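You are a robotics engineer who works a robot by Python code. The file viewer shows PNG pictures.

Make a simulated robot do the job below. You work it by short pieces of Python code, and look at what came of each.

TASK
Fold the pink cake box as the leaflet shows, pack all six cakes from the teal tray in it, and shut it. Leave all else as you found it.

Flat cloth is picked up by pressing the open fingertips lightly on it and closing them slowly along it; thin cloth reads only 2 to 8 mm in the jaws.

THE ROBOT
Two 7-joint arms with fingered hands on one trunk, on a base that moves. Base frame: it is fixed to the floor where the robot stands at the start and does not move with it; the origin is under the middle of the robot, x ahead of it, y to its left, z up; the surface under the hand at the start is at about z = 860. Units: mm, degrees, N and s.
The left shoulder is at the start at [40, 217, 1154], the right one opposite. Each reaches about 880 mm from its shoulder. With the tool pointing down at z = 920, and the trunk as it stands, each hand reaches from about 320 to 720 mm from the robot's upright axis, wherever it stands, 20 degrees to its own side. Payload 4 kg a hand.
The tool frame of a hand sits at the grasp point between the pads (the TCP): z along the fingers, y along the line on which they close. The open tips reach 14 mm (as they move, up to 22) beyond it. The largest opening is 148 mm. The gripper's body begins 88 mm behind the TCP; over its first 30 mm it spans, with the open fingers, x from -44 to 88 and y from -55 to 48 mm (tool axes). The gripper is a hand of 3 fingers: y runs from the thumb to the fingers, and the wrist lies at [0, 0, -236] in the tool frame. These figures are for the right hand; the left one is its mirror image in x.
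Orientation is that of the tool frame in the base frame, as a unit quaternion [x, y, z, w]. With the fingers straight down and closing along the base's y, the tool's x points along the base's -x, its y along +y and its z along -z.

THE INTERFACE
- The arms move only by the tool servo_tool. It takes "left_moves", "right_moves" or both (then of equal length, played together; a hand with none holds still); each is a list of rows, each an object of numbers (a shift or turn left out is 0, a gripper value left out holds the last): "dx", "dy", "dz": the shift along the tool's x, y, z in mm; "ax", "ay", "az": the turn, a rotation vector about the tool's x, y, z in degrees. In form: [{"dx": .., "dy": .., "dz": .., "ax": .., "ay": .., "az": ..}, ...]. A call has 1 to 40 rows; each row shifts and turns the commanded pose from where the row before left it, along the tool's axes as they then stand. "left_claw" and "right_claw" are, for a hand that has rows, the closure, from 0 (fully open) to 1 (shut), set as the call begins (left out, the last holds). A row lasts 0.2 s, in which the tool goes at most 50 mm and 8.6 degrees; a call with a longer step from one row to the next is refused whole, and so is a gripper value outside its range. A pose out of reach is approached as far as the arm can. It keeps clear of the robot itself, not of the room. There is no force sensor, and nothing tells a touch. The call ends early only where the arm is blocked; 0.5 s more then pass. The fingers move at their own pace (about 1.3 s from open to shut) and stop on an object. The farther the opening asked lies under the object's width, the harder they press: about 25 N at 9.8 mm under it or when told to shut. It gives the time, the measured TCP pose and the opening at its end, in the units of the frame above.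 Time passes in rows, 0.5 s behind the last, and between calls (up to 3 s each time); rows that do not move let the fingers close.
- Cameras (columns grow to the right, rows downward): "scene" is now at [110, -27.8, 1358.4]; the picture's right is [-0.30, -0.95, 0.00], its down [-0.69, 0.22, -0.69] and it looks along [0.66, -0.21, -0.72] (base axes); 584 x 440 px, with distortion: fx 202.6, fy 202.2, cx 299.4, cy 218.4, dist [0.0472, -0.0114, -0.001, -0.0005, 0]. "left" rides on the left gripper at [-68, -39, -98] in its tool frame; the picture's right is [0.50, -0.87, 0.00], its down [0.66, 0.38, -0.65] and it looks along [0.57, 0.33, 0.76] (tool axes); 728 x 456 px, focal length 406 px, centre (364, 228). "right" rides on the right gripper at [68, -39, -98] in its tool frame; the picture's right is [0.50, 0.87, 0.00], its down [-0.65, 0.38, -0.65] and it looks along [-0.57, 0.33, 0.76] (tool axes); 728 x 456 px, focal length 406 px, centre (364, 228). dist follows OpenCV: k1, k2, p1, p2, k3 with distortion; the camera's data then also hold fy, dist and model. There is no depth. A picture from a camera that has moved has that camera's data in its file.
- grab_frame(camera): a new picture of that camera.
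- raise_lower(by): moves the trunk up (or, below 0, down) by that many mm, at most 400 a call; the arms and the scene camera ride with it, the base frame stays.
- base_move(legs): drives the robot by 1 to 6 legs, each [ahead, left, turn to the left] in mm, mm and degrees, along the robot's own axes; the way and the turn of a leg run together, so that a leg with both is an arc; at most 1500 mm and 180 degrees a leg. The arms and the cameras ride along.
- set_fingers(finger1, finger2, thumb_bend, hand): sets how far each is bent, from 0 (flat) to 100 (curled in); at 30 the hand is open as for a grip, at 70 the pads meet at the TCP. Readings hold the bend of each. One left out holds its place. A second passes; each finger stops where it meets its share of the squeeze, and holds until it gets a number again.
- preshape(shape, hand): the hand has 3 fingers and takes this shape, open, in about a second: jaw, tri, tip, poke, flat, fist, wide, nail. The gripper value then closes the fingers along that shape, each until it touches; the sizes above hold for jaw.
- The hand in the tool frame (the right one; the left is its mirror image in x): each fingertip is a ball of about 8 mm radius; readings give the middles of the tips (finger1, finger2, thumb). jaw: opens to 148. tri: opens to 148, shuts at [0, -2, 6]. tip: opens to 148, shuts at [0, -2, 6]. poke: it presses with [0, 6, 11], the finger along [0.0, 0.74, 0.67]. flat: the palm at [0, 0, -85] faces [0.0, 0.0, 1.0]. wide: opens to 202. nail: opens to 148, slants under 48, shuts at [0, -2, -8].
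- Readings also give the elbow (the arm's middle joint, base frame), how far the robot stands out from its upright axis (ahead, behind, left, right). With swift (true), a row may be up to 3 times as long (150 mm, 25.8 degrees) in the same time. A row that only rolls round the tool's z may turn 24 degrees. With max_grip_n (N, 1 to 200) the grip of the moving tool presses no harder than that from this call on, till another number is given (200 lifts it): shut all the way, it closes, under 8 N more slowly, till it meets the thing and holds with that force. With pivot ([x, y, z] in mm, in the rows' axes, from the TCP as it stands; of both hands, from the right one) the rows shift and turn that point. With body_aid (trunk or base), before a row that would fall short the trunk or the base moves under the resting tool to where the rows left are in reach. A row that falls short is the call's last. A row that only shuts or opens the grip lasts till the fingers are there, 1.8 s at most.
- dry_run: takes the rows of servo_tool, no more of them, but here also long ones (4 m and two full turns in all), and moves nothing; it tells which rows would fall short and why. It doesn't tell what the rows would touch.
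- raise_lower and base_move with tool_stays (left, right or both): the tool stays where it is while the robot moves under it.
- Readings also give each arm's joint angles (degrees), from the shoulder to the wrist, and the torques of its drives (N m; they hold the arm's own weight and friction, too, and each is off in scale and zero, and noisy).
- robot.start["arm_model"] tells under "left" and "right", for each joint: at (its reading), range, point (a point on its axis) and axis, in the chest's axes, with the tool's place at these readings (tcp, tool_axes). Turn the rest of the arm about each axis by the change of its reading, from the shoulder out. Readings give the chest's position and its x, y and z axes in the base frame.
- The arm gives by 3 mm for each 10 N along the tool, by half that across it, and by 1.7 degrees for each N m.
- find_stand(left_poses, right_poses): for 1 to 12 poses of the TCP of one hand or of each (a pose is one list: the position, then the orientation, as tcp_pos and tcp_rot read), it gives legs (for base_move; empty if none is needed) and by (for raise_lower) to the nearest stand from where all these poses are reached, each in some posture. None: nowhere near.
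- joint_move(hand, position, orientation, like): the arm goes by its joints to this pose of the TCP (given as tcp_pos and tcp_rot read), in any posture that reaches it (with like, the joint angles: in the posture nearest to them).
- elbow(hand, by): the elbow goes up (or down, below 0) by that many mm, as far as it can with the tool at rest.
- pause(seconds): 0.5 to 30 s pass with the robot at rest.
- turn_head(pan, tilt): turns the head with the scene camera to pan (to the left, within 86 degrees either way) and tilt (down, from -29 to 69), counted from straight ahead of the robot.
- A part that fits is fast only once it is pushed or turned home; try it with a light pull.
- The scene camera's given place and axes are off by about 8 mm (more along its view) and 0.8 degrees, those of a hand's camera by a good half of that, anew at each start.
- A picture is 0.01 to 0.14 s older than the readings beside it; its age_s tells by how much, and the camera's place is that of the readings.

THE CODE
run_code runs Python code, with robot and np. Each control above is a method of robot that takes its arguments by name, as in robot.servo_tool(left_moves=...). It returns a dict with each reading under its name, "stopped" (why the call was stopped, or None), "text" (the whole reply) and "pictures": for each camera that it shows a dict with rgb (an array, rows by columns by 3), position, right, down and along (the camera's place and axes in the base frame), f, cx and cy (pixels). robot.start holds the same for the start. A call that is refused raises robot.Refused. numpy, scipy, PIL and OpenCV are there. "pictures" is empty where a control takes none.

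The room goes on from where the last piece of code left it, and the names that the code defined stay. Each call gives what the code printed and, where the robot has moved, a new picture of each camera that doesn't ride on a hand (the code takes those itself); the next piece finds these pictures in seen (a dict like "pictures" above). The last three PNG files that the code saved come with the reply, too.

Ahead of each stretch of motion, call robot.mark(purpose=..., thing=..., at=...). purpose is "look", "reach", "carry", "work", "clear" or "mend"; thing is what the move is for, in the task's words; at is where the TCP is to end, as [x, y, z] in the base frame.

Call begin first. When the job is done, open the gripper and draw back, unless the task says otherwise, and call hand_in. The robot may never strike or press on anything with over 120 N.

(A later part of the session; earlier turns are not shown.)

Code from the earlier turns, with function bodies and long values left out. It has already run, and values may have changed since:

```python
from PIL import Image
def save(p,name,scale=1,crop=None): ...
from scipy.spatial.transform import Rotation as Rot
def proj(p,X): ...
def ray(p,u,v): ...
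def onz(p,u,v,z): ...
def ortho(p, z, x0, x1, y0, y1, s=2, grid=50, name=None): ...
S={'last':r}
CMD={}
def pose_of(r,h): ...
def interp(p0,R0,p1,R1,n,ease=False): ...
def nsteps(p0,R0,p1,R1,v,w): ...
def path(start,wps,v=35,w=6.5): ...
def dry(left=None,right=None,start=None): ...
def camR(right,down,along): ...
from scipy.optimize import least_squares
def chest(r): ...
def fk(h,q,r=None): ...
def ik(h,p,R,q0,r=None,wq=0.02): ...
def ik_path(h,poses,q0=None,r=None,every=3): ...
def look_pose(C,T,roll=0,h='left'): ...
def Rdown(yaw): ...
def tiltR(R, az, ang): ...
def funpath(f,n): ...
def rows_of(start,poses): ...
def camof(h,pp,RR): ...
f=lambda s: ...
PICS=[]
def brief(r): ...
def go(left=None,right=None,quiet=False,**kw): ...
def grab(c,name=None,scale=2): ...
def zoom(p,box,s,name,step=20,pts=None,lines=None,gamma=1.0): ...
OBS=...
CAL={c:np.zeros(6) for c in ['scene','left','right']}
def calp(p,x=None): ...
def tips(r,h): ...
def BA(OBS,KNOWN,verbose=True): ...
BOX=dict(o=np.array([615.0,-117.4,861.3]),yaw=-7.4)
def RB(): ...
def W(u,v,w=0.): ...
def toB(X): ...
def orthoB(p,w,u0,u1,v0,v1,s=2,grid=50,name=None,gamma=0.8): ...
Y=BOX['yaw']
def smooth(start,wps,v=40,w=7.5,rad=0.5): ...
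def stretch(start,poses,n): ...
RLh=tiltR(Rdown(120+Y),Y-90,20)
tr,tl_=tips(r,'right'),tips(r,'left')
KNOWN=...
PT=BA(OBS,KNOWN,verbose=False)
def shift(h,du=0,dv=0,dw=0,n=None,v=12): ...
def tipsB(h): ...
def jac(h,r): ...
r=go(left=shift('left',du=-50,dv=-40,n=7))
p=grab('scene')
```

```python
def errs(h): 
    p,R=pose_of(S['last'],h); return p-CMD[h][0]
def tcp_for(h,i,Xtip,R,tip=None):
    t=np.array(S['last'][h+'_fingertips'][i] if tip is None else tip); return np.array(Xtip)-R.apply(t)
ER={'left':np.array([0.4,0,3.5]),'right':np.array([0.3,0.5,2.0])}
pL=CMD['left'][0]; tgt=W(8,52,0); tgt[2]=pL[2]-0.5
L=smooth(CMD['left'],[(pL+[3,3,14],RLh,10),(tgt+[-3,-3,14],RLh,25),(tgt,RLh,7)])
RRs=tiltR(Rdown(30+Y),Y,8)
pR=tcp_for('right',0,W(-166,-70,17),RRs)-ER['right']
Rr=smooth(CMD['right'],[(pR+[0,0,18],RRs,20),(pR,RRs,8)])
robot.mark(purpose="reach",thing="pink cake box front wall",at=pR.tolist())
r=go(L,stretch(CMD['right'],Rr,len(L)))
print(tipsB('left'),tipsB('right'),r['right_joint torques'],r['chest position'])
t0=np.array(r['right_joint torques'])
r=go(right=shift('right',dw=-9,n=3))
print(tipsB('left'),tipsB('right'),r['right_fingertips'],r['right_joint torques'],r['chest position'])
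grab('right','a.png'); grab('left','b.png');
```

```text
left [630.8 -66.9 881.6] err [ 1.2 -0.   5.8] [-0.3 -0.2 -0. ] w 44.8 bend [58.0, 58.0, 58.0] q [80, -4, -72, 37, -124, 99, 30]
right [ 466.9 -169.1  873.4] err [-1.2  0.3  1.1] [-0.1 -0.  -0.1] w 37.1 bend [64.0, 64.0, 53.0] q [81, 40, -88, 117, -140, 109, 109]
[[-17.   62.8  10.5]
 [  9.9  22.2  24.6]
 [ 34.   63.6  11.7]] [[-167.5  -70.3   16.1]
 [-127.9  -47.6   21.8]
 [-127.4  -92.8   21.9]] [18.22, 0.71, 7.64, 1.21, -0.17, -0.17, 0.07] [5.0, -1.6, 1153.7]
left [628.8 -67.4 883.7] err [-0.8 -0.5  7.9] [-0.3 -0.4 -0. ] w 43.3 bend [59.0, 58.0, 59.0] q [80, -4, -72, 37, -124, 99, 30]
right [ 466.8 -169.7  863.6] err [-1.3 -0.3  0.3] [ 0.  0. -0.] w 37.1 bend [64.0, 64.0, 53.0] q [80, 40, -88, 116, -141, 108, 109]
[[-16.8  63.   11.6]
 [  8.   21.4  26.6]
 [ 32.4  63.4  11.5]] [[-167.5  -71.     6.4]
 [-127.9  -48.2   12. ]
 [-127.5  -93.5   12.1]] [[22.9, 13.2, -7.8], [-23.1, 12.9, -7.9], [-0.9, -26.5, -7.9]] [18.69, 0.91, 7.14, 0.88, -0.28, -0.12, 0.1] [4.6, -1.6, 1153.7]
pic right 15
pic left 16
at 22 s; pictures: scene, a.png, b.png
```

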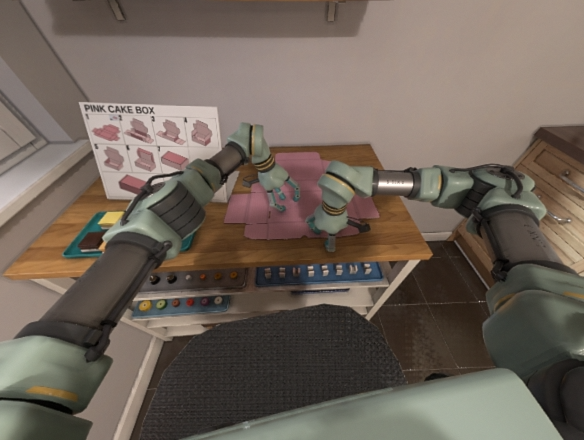

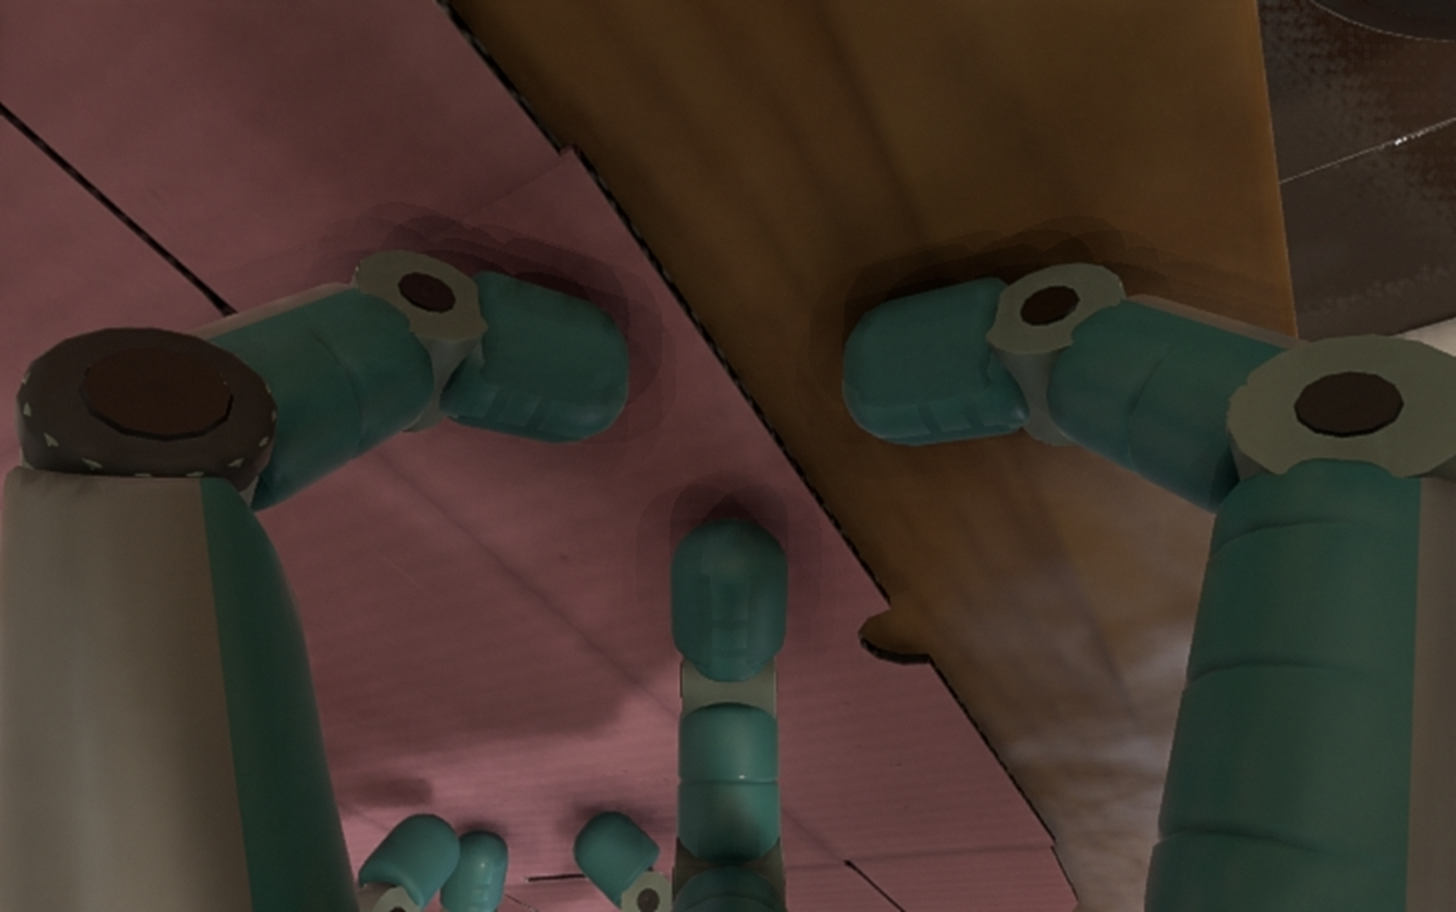

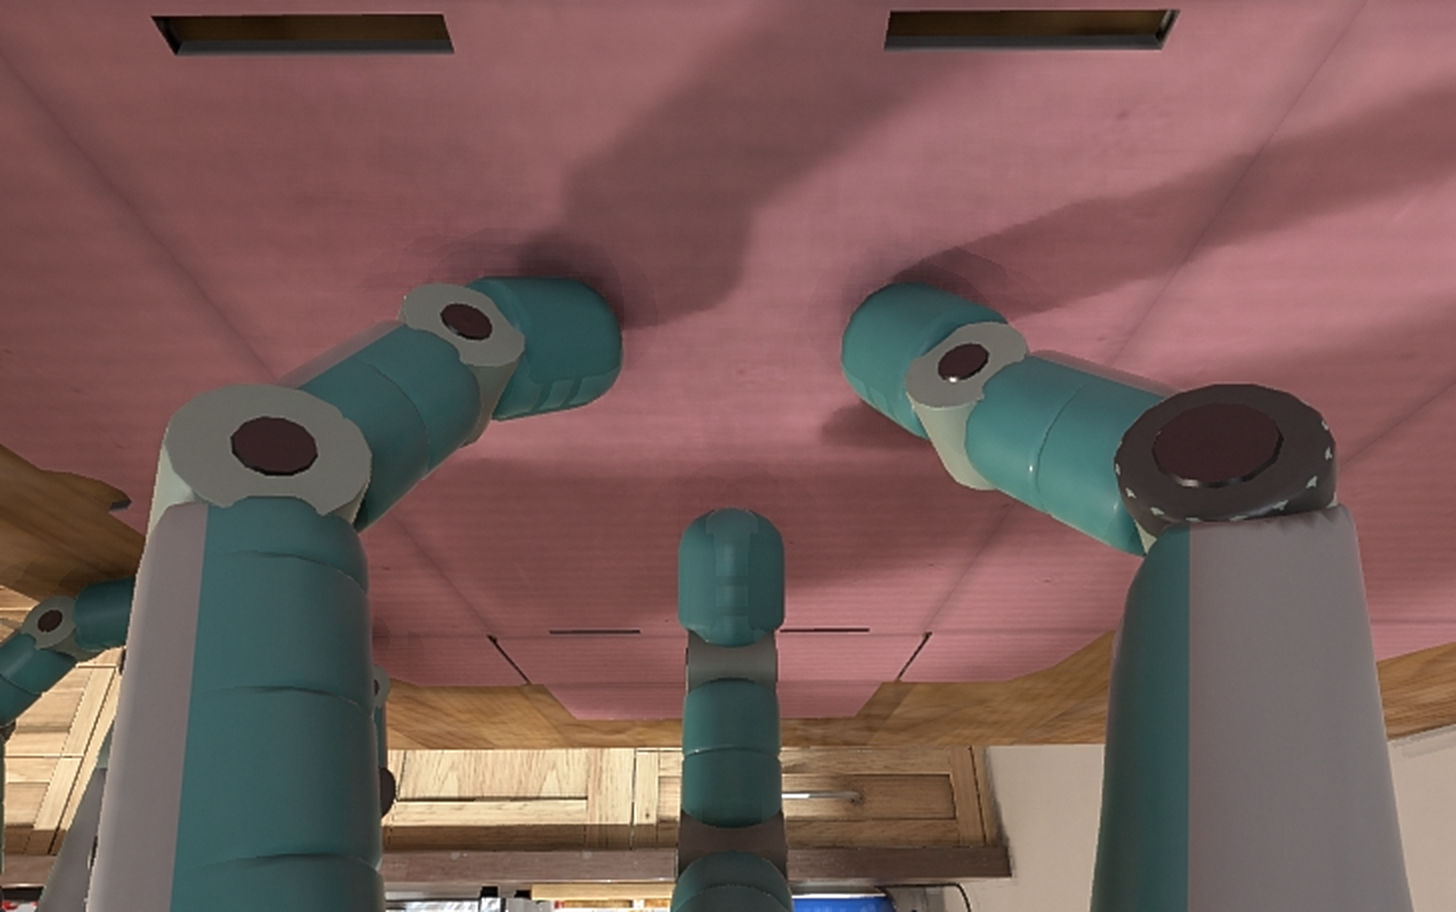

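```python
zoom(PICS[15],(200,40,600,456),3.4,'a.png',gamma=0.55)
a=zoom(PICS[16],(60,0,640,40),3,None,gamma=0.7); b=zoom(PICS[16],(180,300,580,380),4.35,None,gamma=0.7)
Image.fromarray(np.vstack([a[:,:1739],b[:,:1739]])).save('b.png')
zoom(PICS[16],(0,220,120,380),8,'c.png',gamma=0.55);
```

```text
at 22 s; pictures: a.png, b.png, c.png
```

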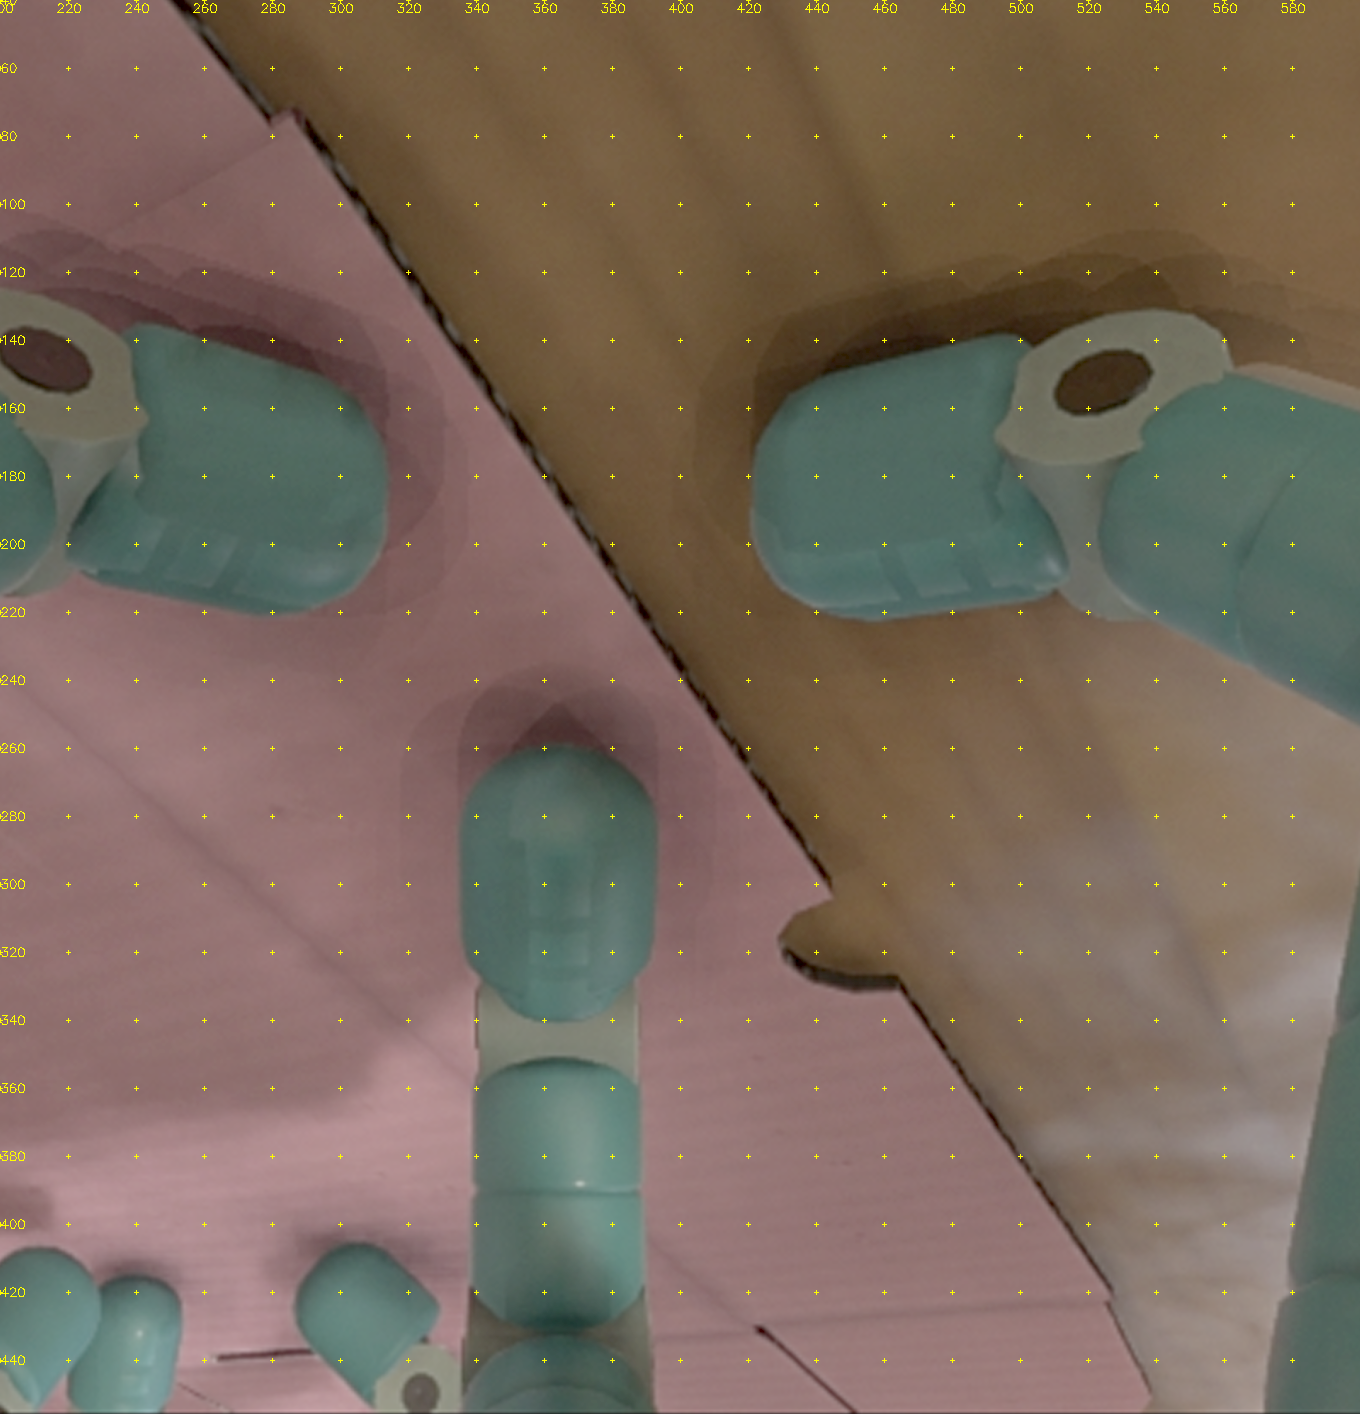

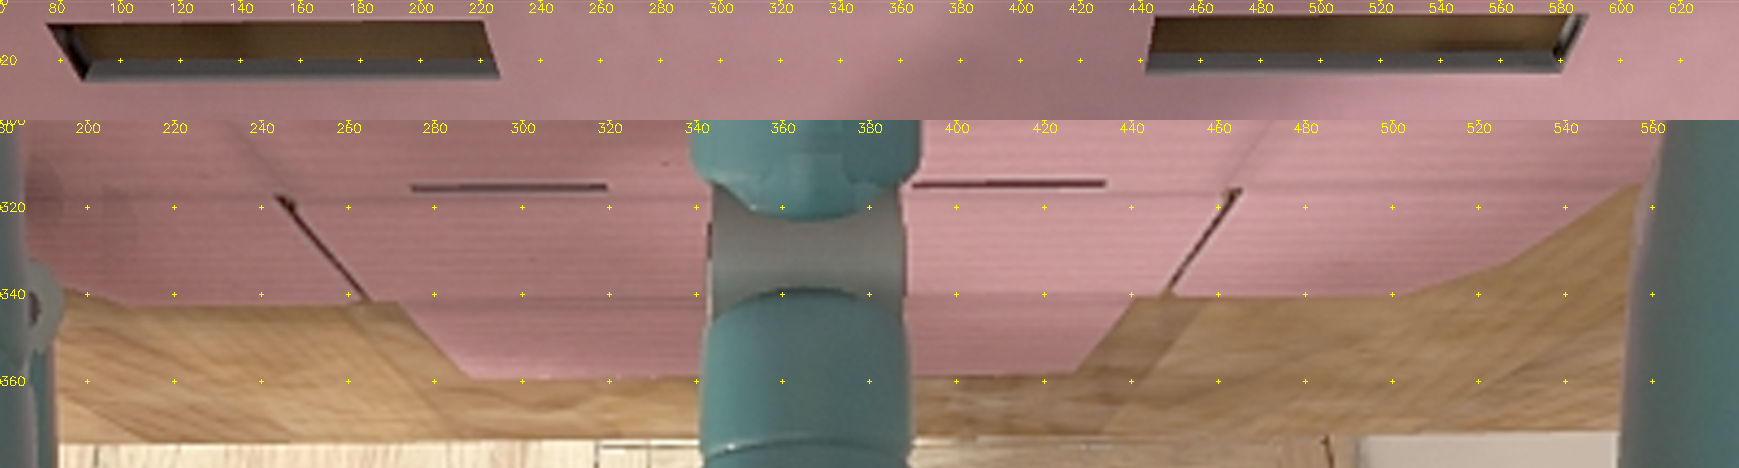

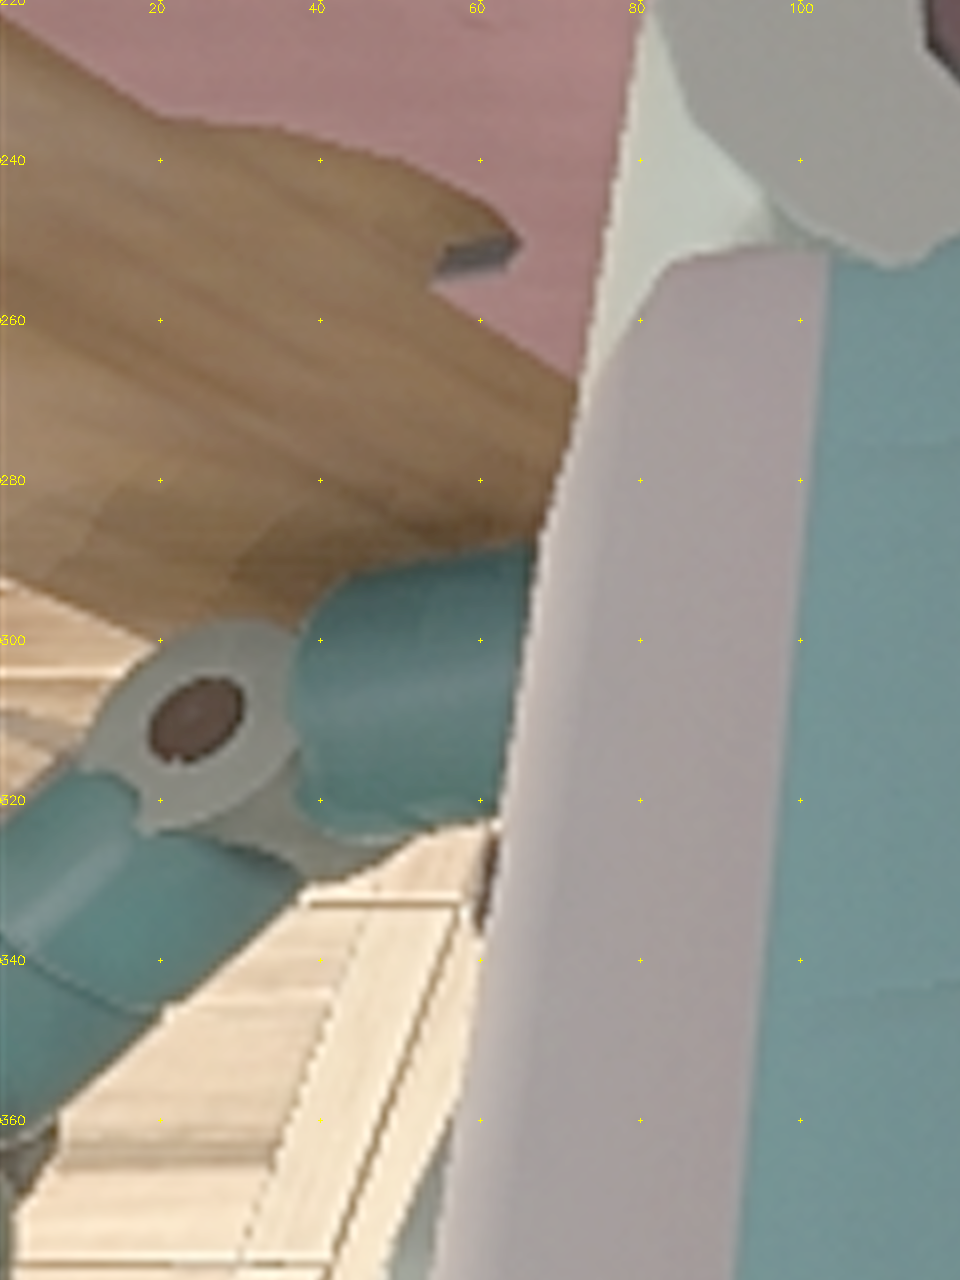

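```python
OBS[15]=dict(FWr=(285.5,73),nR=(444.3,304),nL=(463.5,330.5),FWl=(526.5,421),FL=(422.5,430.3),sLFb=(264,439.3),LFEb=(538.7,449.5))
OBS[16]=dict(sLFf=(81.5,17.3),sLFb=(223.7,16.3),sLBf=(443,14.8),sLBb=(584.5,14.2),FR=(244.5,317.7),BR=(464,316),sRFf=(274.7,315.7),sRFb=(319.5,315.4),sRBf=(390,315),sRBb=(434.2,314.5),RIf=(287,359.3),RIb=(427,358),RFEa=(209,342.3),RBEa=(503,340.2),nL=(20.5,234.7),nR=(53.5,255.7))
GM=dict(FL=(-78,115,),FR=(-78,-115),BL=(78,115),BR=(78,-115),FWl=(-144,114),FWr=(-144,-114),nL=(-144,11),nR=(-144,-11),LFEa=(-126,186),RFEa=(-126,-186),LBEa=(126,186),RBEa=(126,-186),LFEb=(-139,162),RFEb=(-139,-162),LFEc=(-84,186),LIf=(-71,258),LIb=(71,258),RIf=(-71,-258),RIb=(71,-258),sLFf=(-56,111),sLFb=(-25,111),sLBf=(25,111),sLBb=(56,111),sRFf=(-56,-111),sRFb=(-25,-111),sRBf=(25,-111),sRBb=(56,-111),lidL=(144,108),lidR=(144,-108),lidFL=(292,106),LIfi=(-74,187),LIbi=(74,187))
keys=sorted({(abs(a),abs(b)) for a,b in GM.values()})
TIPOBS=[(0,'left',2,(236.7,213.7),1),(0,'left',1,(181.3,246.6),1),(0,'left',0,(186.8,205.7),1),(0,'right',1,(324.3,213.9),1),(0,'right',0,(351,258.8),1),(0,'right',2,(382.6,221.9),1),
(9,'right',0,(454,184.5),3),(9,'right',1,(364,288),2),(9,'right',2,(280.5,184),3),(10,'left',0,(277,168),3),(10,'left',1,(365.2,280),2),(10,'left',2,(455,170),3),
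(9,'left',0,(310,353.5),1.5),(9,'left',1,(241.5,345.5),1.5),(9,'left',2,(260.5,356.5),1.5),(15,'left',0,(304.5,423.5),1.5),(15,'left',1,(212.5,423.5),1.5),(15,'left',2,(239,428),1.5)]
ids=list(OBS); cams=['scene','left','right']
def unpack(x):
    cal={c:x[6*j:6*j+6] for j,c in enumerate(cams)}; k=18
    e=x[k:k+6*len(ids)].reshape(-1,6); k+=6*len(ids)
    bx=x[k:k+4]; k+=4
    g=x[k:k+2*len(keys)].reshape(-1,2); k+=2*len(keys)
    return cal,e,bx,g
def f(x):
    cal,e,bx,g=unpack(x); R=Rot.from_euler('z',bx[3],degrees=True); res=[]; pcs={}
    for j,i in enumerate(ids):
        pc=pcs[i]=calp(PICS[i],cal[PICS[i]['cam']]+e[j]); ns=[n for n in OBS[i] if n in GM]
        X=np.array([list(g[keys.index((abs(GM[n][0]),abs(GM[n][1])))]*np.sign(GM[n]))+[0] for n in ns])
        res.append(((proj(pc,bx[:3]+R.apply(X))[0]-np.array([OBS[i][n] for n in ns]))/0.6).ravel())
    for i,h,k,uv,s in TIPOBS:
        pc=calp(PICS[i],cal[h]) if PICS[i]['cam']==h else pcs[i]
        res.append((proj(pc,tips(PICS[i]['r'],h)[k])[0]-uv)/s)
    res+=[cal['scene']/[6,6,9,.6,.6,.6],cal['left']/[3,3,5,.4,.4,.4],cal['right']/[3,3,5,.4,.4,.4],(e/[.9,.9,.9,.12,.12,.12]).ravel(),((g-np.array(keys))/5).ravel()]
    return np.concatenate(res)
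s=least_squares(f,np.r_[np.concatenate([CAL[c] for c in cams]),np.zeros(6*len(ids)),615,-117.4,862,-7.4,np.ravel(keys)],loss='soft_l1')
cal,e,bx,g=unpack(s.x); print(np.sqrt(np.mean(s.fun**2)),{c:cal[c].round(2) for c in cal},bx); 
cov=np.linalg.inv(s.jac.T@s.jac); print(np.sqrt(np.diag(cov))[18+6*len(ids):][:4])
print(dict(zip(keys,g.round(1).tolist())))
for j,i in enumerate(ids):
    A=np.stack([PICS[i]['right'],PICS[i]['down'],PICS[i]['along']],1); print(i,PICS[i]['cam'],(A@e[j][:3]).round(1),e[j][3:].round(2))
for i in [15,16]:
    h=PICS[i]['cam']; j=ids.index(i); p0_=calp(PICS[i],cal[h]); p1_=calp(PICS[i],cal[h]+e[j])
    A0=np.stack([p0_['right'],p0_['down'],p0_['along']],1); A1=np.stack([p1_['right'],p1_['down'],p1_['along']],1)
    T=(tips(PICS[i]['r'],h)-p0_['position'])@A0@A1.T+p1_['position']; print(h,(T[:,2]-bx[2]).round(1))
for i in [2,7]: 
    p=PICS[i]; pp,RR=pose_of(p['r'],'right'); print(RR.inv().apply(p['position']-pp))
for i in [9,12,15]: 
    p=PICS[i]; pp,RR=pose_of(p['r'],'right'); print(RR.inv().apply(p['position']-pp))
for i in [1,4,5,10,13,16]: 
    p=PICS[i]; pp,RR=pose_of(p['r'],'left'); print(RR.inv().apply(p['position']-pp))
```

```text
8.416541790681727 {'scene': array([ 5.71, -4.41, -8.8 ,  0.4 ,  0.09,  0.05]), 'left': array([-1.05, -1.56, -6.64,  0.19,  0.26, -0.08]), 'right': array([-3.19,  0.09, -0.29, -0.54,  0.66, -0.44])} [ 616.55742341 -118.25856346  863.00544611   -7.02258211]
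[0.62740212 0.52076601 0.56726622 0.11895868]
{(25, 111): [24.5, 111.4], (56, 111): [56.1, 111.4], (71, 258): [70.5, 257.8], (74, 187): [74.1, 187.3], (78, 115): [78.1, 115.6], (84, 186): [83.9, 186.4], (126, 186): [126.5, 186.5], (139, 162): [138.8, 162.3], (144, 11): [143.8, 10.8], (144, 108): [145.9, 107.4], (144, 114): [143.9, 114.7], (292, 106): [291.6, 105.4]}
2 right [-0.4  0.1  0.3] [-0.07 -0.06 -0.04]
4 left [-0.1 -1.2  1.1] [0.02 0.04 0.  ]
1 left [0.6 0.1 0.1] [ 0.03 -0.03  0.02]
5 left [ 0.4 -0.6  0.1] [-0.02 -0.05  0.01]
0 scene [ 0.1  0.  -0. ] [ 0.04 -0.01  0.03]
6 scene [-0.1 -0.2  0.1] [-0.02  0.01 -0.03]
9 right [0.3 0.1 0.5] [ 0.02  0.02 -0.01]
10 left [ 0.6  1.2 -0.6] [ 0.    0.04 -0.04]
15 right [-0.6  0.1 -0.2] [0.   0.12 0.02]
16 left [-0.1  0.1  0. ] [-0.04 -0.02 -0.  ]
right [ 4.4 10.  10. ]
left [10.  25.1  9.9]
[ 67.6982648  -38.3        -99.06480174]
[ 66.7968666  -37.4        -98.36660313]
[ 68.49004123 -38.36623674 -99.74204796]
[ 68.02030563 -39.88022683 -97.88710605]
[ 66.73624009 -39.18370089 -99.91937671]
[-68.51345035 -40.7        -96.7748269 ]
[-68.7499144  -39.68048837 -94.94455283]
[-70.15160509 -39.50669608 -98.26903514]
[-67.44188798 -38.3575533  -96.59968867]
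[-68.37930239 -39.16607094 -96.64817583]
[-68.92142273 -41.00101982 -96.69645218]
at 22 s; pictures: none, as the robot has not moved
```

```python
k=0
for j,i in enumerate(ids):
    ns=[n for n in OBS[i] if n in GM]
    rr=s.fun[k:k+2*len(ns)].reshape(-1,2)*0.6; k+=2*len(ns)
    print(i,[(n,a.round(1).tolist()) for n,a in zip(ns,rr) if np.abs(a).max()>1.5])
for c in cams: CAL[c]=cal[c].copy()
def camtcp(p):
    h=p['cam']; R=pose_of(p['r'],h)[1]; return p['position']-R.apply([68*(1 if h=='right' else -1),-39,-98])
for i in [2,7,9,12,15]: print(i,camtcp(PICS[i]).round(1),PICS[i]['r']['right_tcp_pos'],fk('right',PICS[i]['r']['right_joint angles'],PICS[i]['r'])[0].round(1))
robot.mark(purpose="reach",thing="pink cake box front wall",at=(CMD['right'][0]-[0,0,3]).tolist())
r=go(right=shift('right',dw=-3,n=1))
print(tipsB('left'),tipsB('right'),r['right_fingertips'],r['right_joint torques'],r['chest position'])
p=grab('right'); zoom(p,(200,40,600,456),3.4,'a.png',gamma=0.55); print(camtcp(p))
```

```text
2 []
4 []
1 []
5 []
0 []
6 []
9 [('sLFb', [62.9, -2.5])]
10 []
15 [('sLFb', [84.1, -6.3])]
16 []
2 [ 375.3 -252.3 1003.2] [375.0, -253.0, 1002.1] [ 371.  -252.5 1004.7]
7 [ 376.4 -251.7 1002.8] [375.2, -253.3, 1002.4] [ 370.7 -251.9 1005.7]
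9 [ 408.3 -195.7  933.4] [409.4, -196.2, 931.9] [ 403.3 -195.7  935.5]
12 [ 407.8 -196.4  933.4] [407.5, -195.6, 933.4] [ 403.6 -195.   936.9]
15 [ 467.8 -169.4  865.7] [466.8, -169.7, 863.6] [ 463.6 -169.5  867. ]
left [628.7 -67.7 884.1] err [-0.9 -0.8  8.3] [-0.3 -0.4 -0. ] w 43.7 bend [59.0, 58.0, 58.0] q [80, -4, -72, 37, -124, 99, 30]
right [ 466.3 -169.9  863.3] err [-1.8 -0.5  3. ] [ 0.  0. -0.] w 37.4 bend [65.0, 64.0, 53.0] q [80, 40, -88, 116, -141, 108, 109]
[[-18.   63.2  11.5]
 [  7.9  21.1  27. ]
 [ 33.3  63.5  12.1]] [[-167.6  -71.9    7.4]
 [-128.4  -48.5   11.7]
 [-127.9  -93.7   11.8]] [[22.8, 12.3, -9.1], [-23.1, 12.9, -7.9], [-0.9, -26.5, -7.9]] [17.98, 0.43, 6.61, 0.26, -0.36, -0.35, 0.0] [4.1, -0.2, 1155.1]
pic right 17
[ 466.86172608 -170.15032226  863.36582925]
at 23 s; pictures: scene, a.png
```

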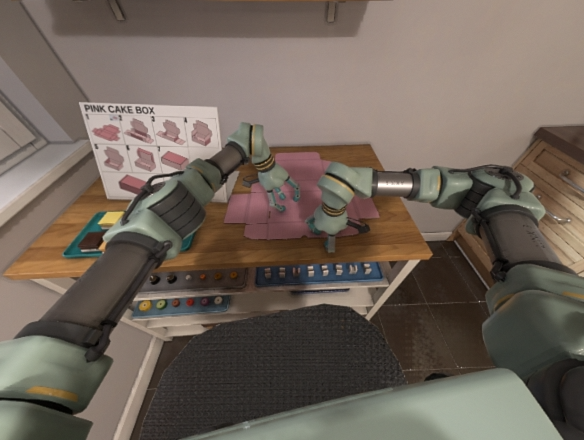

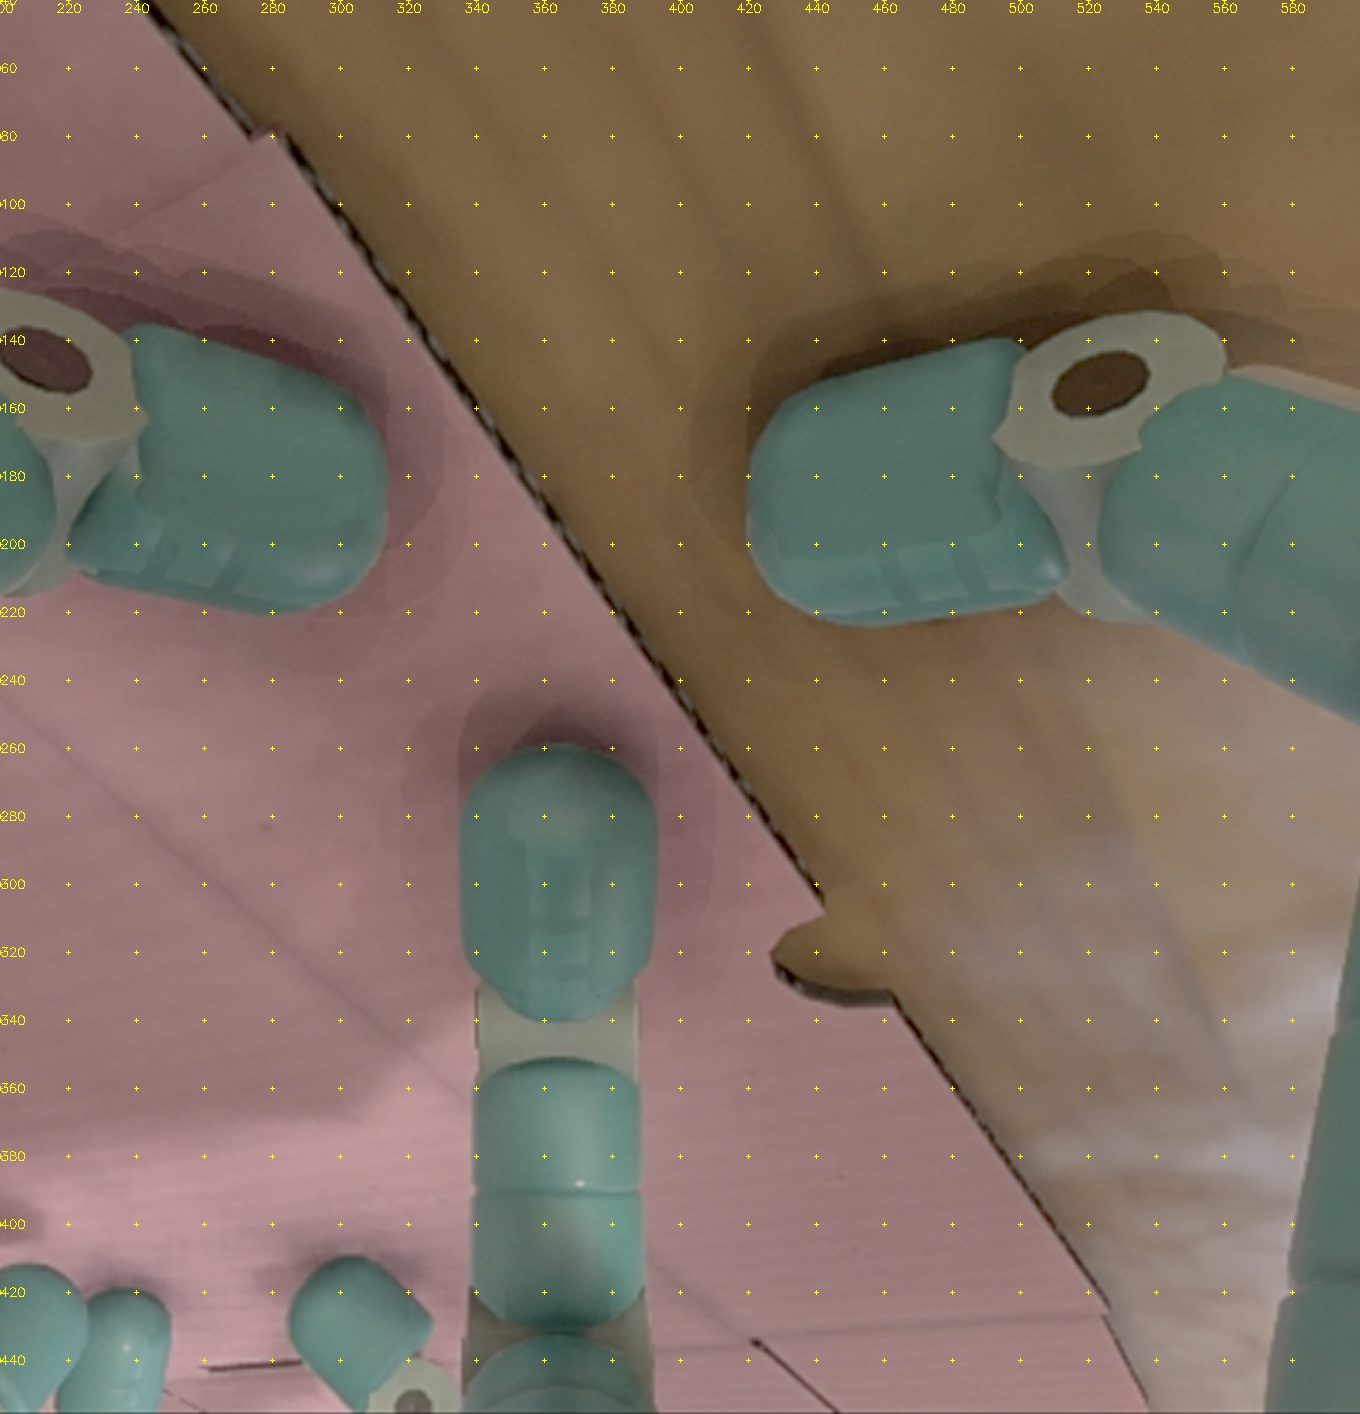

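```python
BOX['o']=np.array([615.8,-117.8,861.8]); BOX['yaw']=-7.3; Y=BOX['yaw']
robot.mark(purpose="work",thing="pink cake box front wall",at=(CMD['right'][0]+RB().apply([21,0,0])).tolist())
r=go(right=shift('right',du=21,n=4))
print(tipsB('left'),tipsB('right'),r['right_fingertips'],r['right_joint torques'],r['chest position'])
p=grab('right'); zoom(p,(200,40,600,456),3.4,'a.png',gamma=0.55); print(camtcp(p))
p=grab('left'); zoom(p,(0,180,300,400),5,'b.png',gamma=0.55);
```

```text
left [629.2 -67.3 884.1] err [-0.4 -0.4  8.3] [-0.3 -0.5 -0. ] w 46.2 bend [58.0, 58.0, 57.0] q [80, -4, -72, 37, -124, 99, 30]
right [ 486.9 -171.5  862.6] err [-2.   0.6  2.3] [ 0.1  0.1 -0. ] w 37.5 bend [63.0, 64.0, 53.0] q [81, 39, -88, 111, -140, 107, 106]
[[-19.1  63.3  11.1]
 [  7.5  21.8  26.5]
 [ 34.9  64.9  10.8]] [[-149.6  -70.3    5.7]
 [-108.6  -47.    10.5]
 [-108.3  -92.2   10.5]] [[24.3, 13.2, -8.8], [-23.1, 12.9, -7.9], [-0.9, -26.5, -7.9]] [17.83, 0.9, 6.22, -0.23, -1.02, -0.58, 0.07] [4.1, -0.1, 1155.1]
pic right 18
[ 488.14144169 -172.00147722  863.6178167 ]
pic left 19
at 24 s; pictures: scene, a.png, b.png
```

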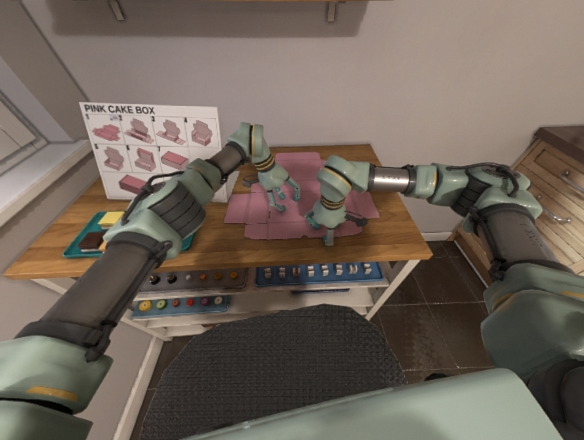

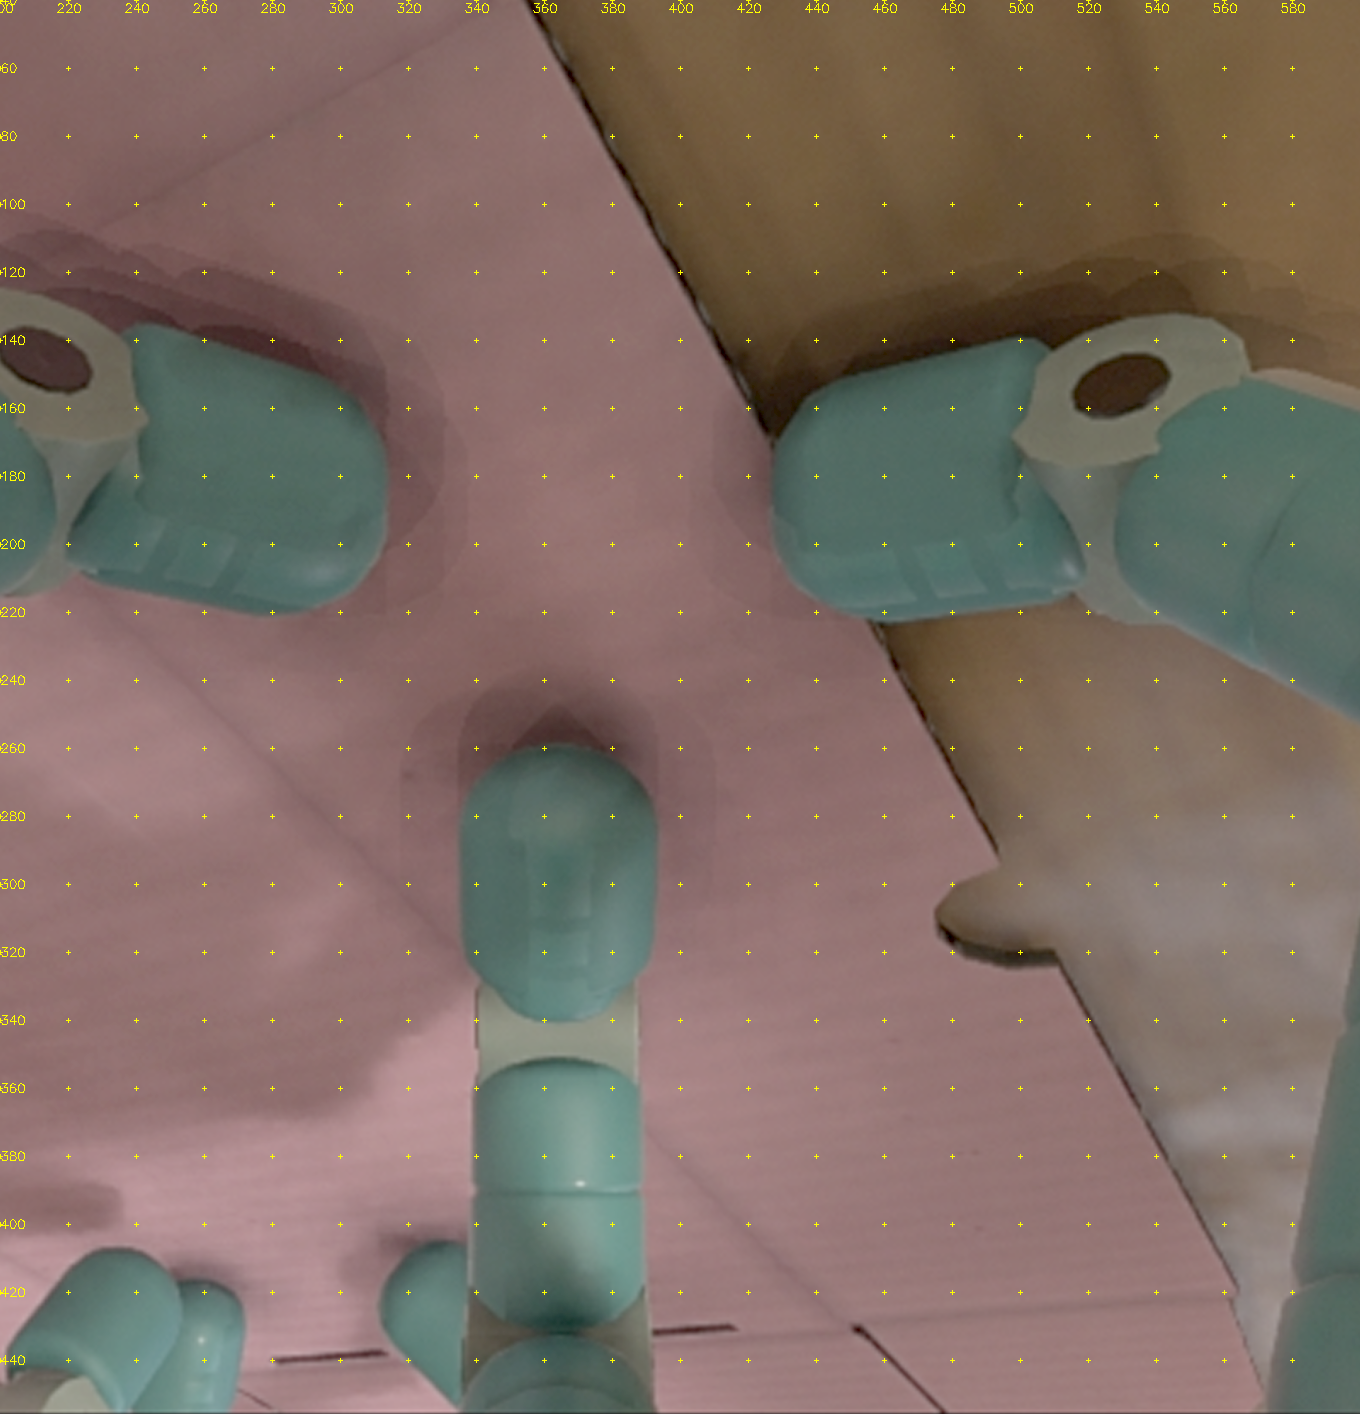

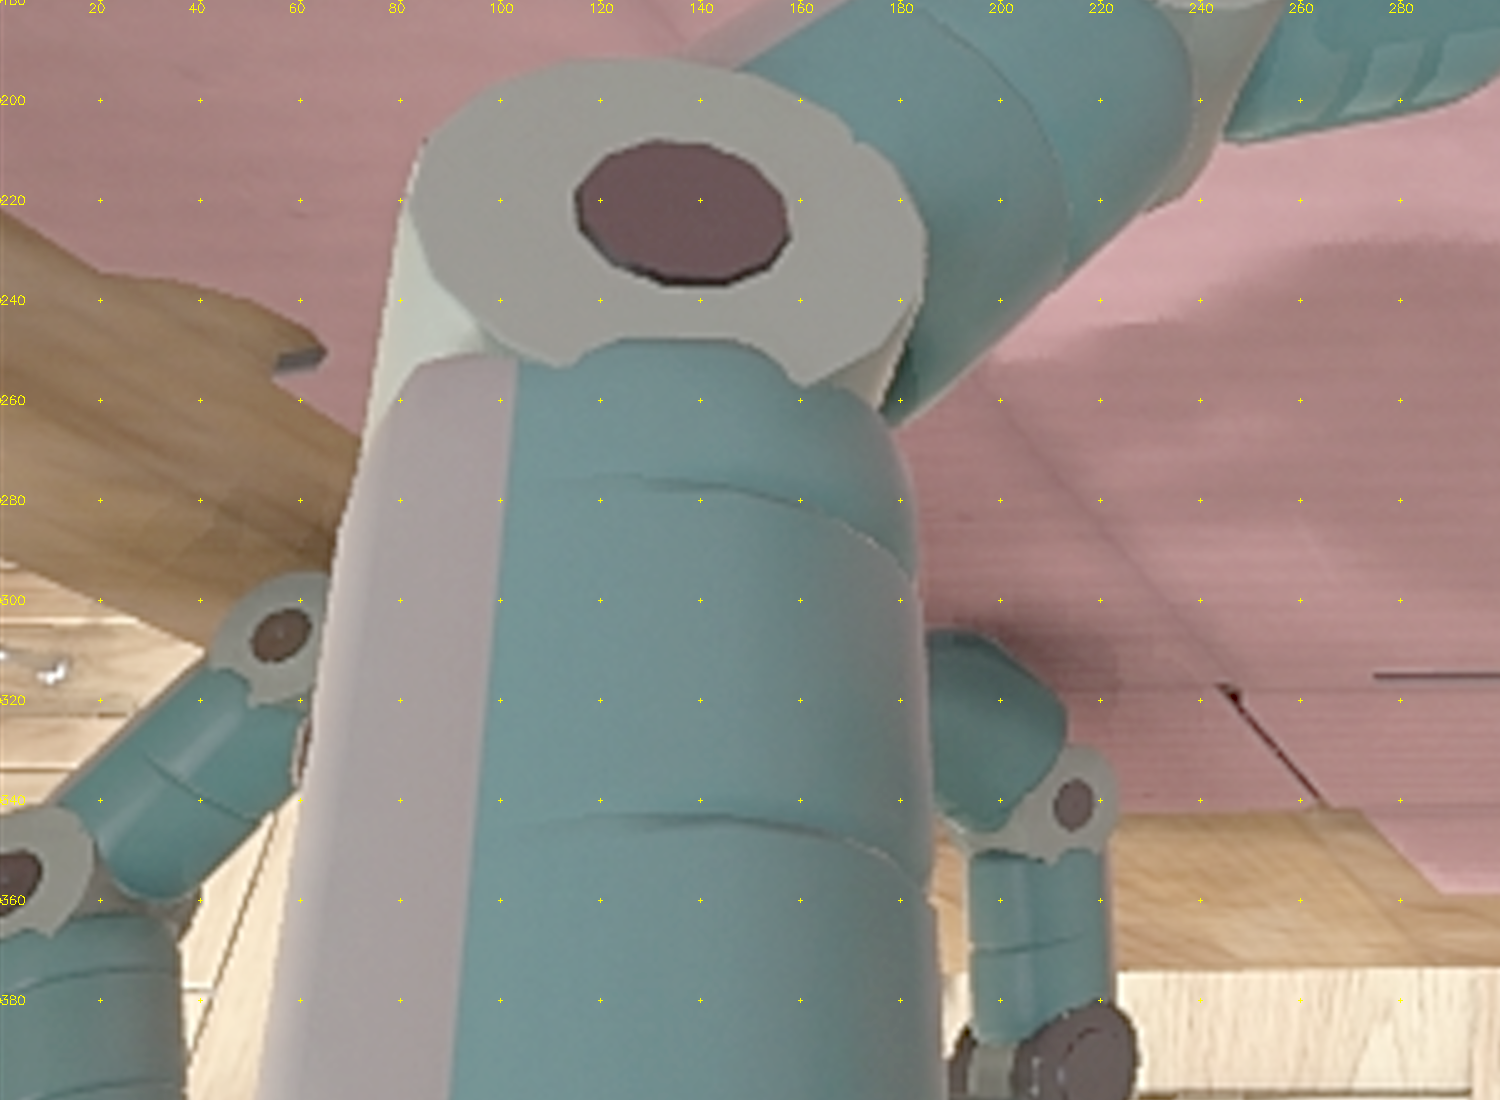

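```python
robot.mark(purpose="work",thing="pink cake box front wall",at=(CMD['right'][0]+RB().apply([2,0,8])).tolist())
r=go(right=path(CMD['right'],[(CMD['right'][0]+RB().apply([1.5,0,2]),RRs),(CMD['right'][0]+RB().apply([2,0,8]),RRs,3)]))
print(tipsB('left'),tipsB('right'),r['right_fingertips'],r['right_joint torques'],r['chest position'])
p=grab('right'); zoom(p,(200,40,600,456),3.4,'a.png',gamma=0.55); print(camtcp(p))
p=grab('left'); zoom(p,(0,180,300,400),5,'b.png',gamma=0.55);
```

```text
left [631.2 -66.3 884.1] err [1.6 0.6 8.3] [-0.2 -0.6 -0.1] w 44.7 bend [57.0, 58.0, 58.0] q [80, -4, -72, 37, -124, 99, 30]
right [ 490.3 -173.1  870.4] err [-0.6 -0.7  2.1] [-0.1 -0.1  0.1] w 36.9 bend [65.0, 64.0, 53.0] q [81, 39, -87, 111, -140, 107, 106]
[[-18.1  65.7  11.2]
 [  9.4  23.1  26.5]
 [ 35.6  65.7  11.6]] [[-143.5  -71.1   13.2]
 [-105.1  -48.1   18.3]
 [-104.7  -93.3   18.4]] [[21.9, 12.3, -8.2], [-23.1, 12.9, -7.9], [-0.9, -26.5, -7.9]] [19.4, 0.22, 7.35, 0.75, -0.02, -0.12, -0.01] [4.8, -1.2, 1154.1]
pic right 20
[ 489.65954888 -171.39176252  870.8036813 ]
pic left 21
at 26 s; pictures: scene, a.png, b.png
```

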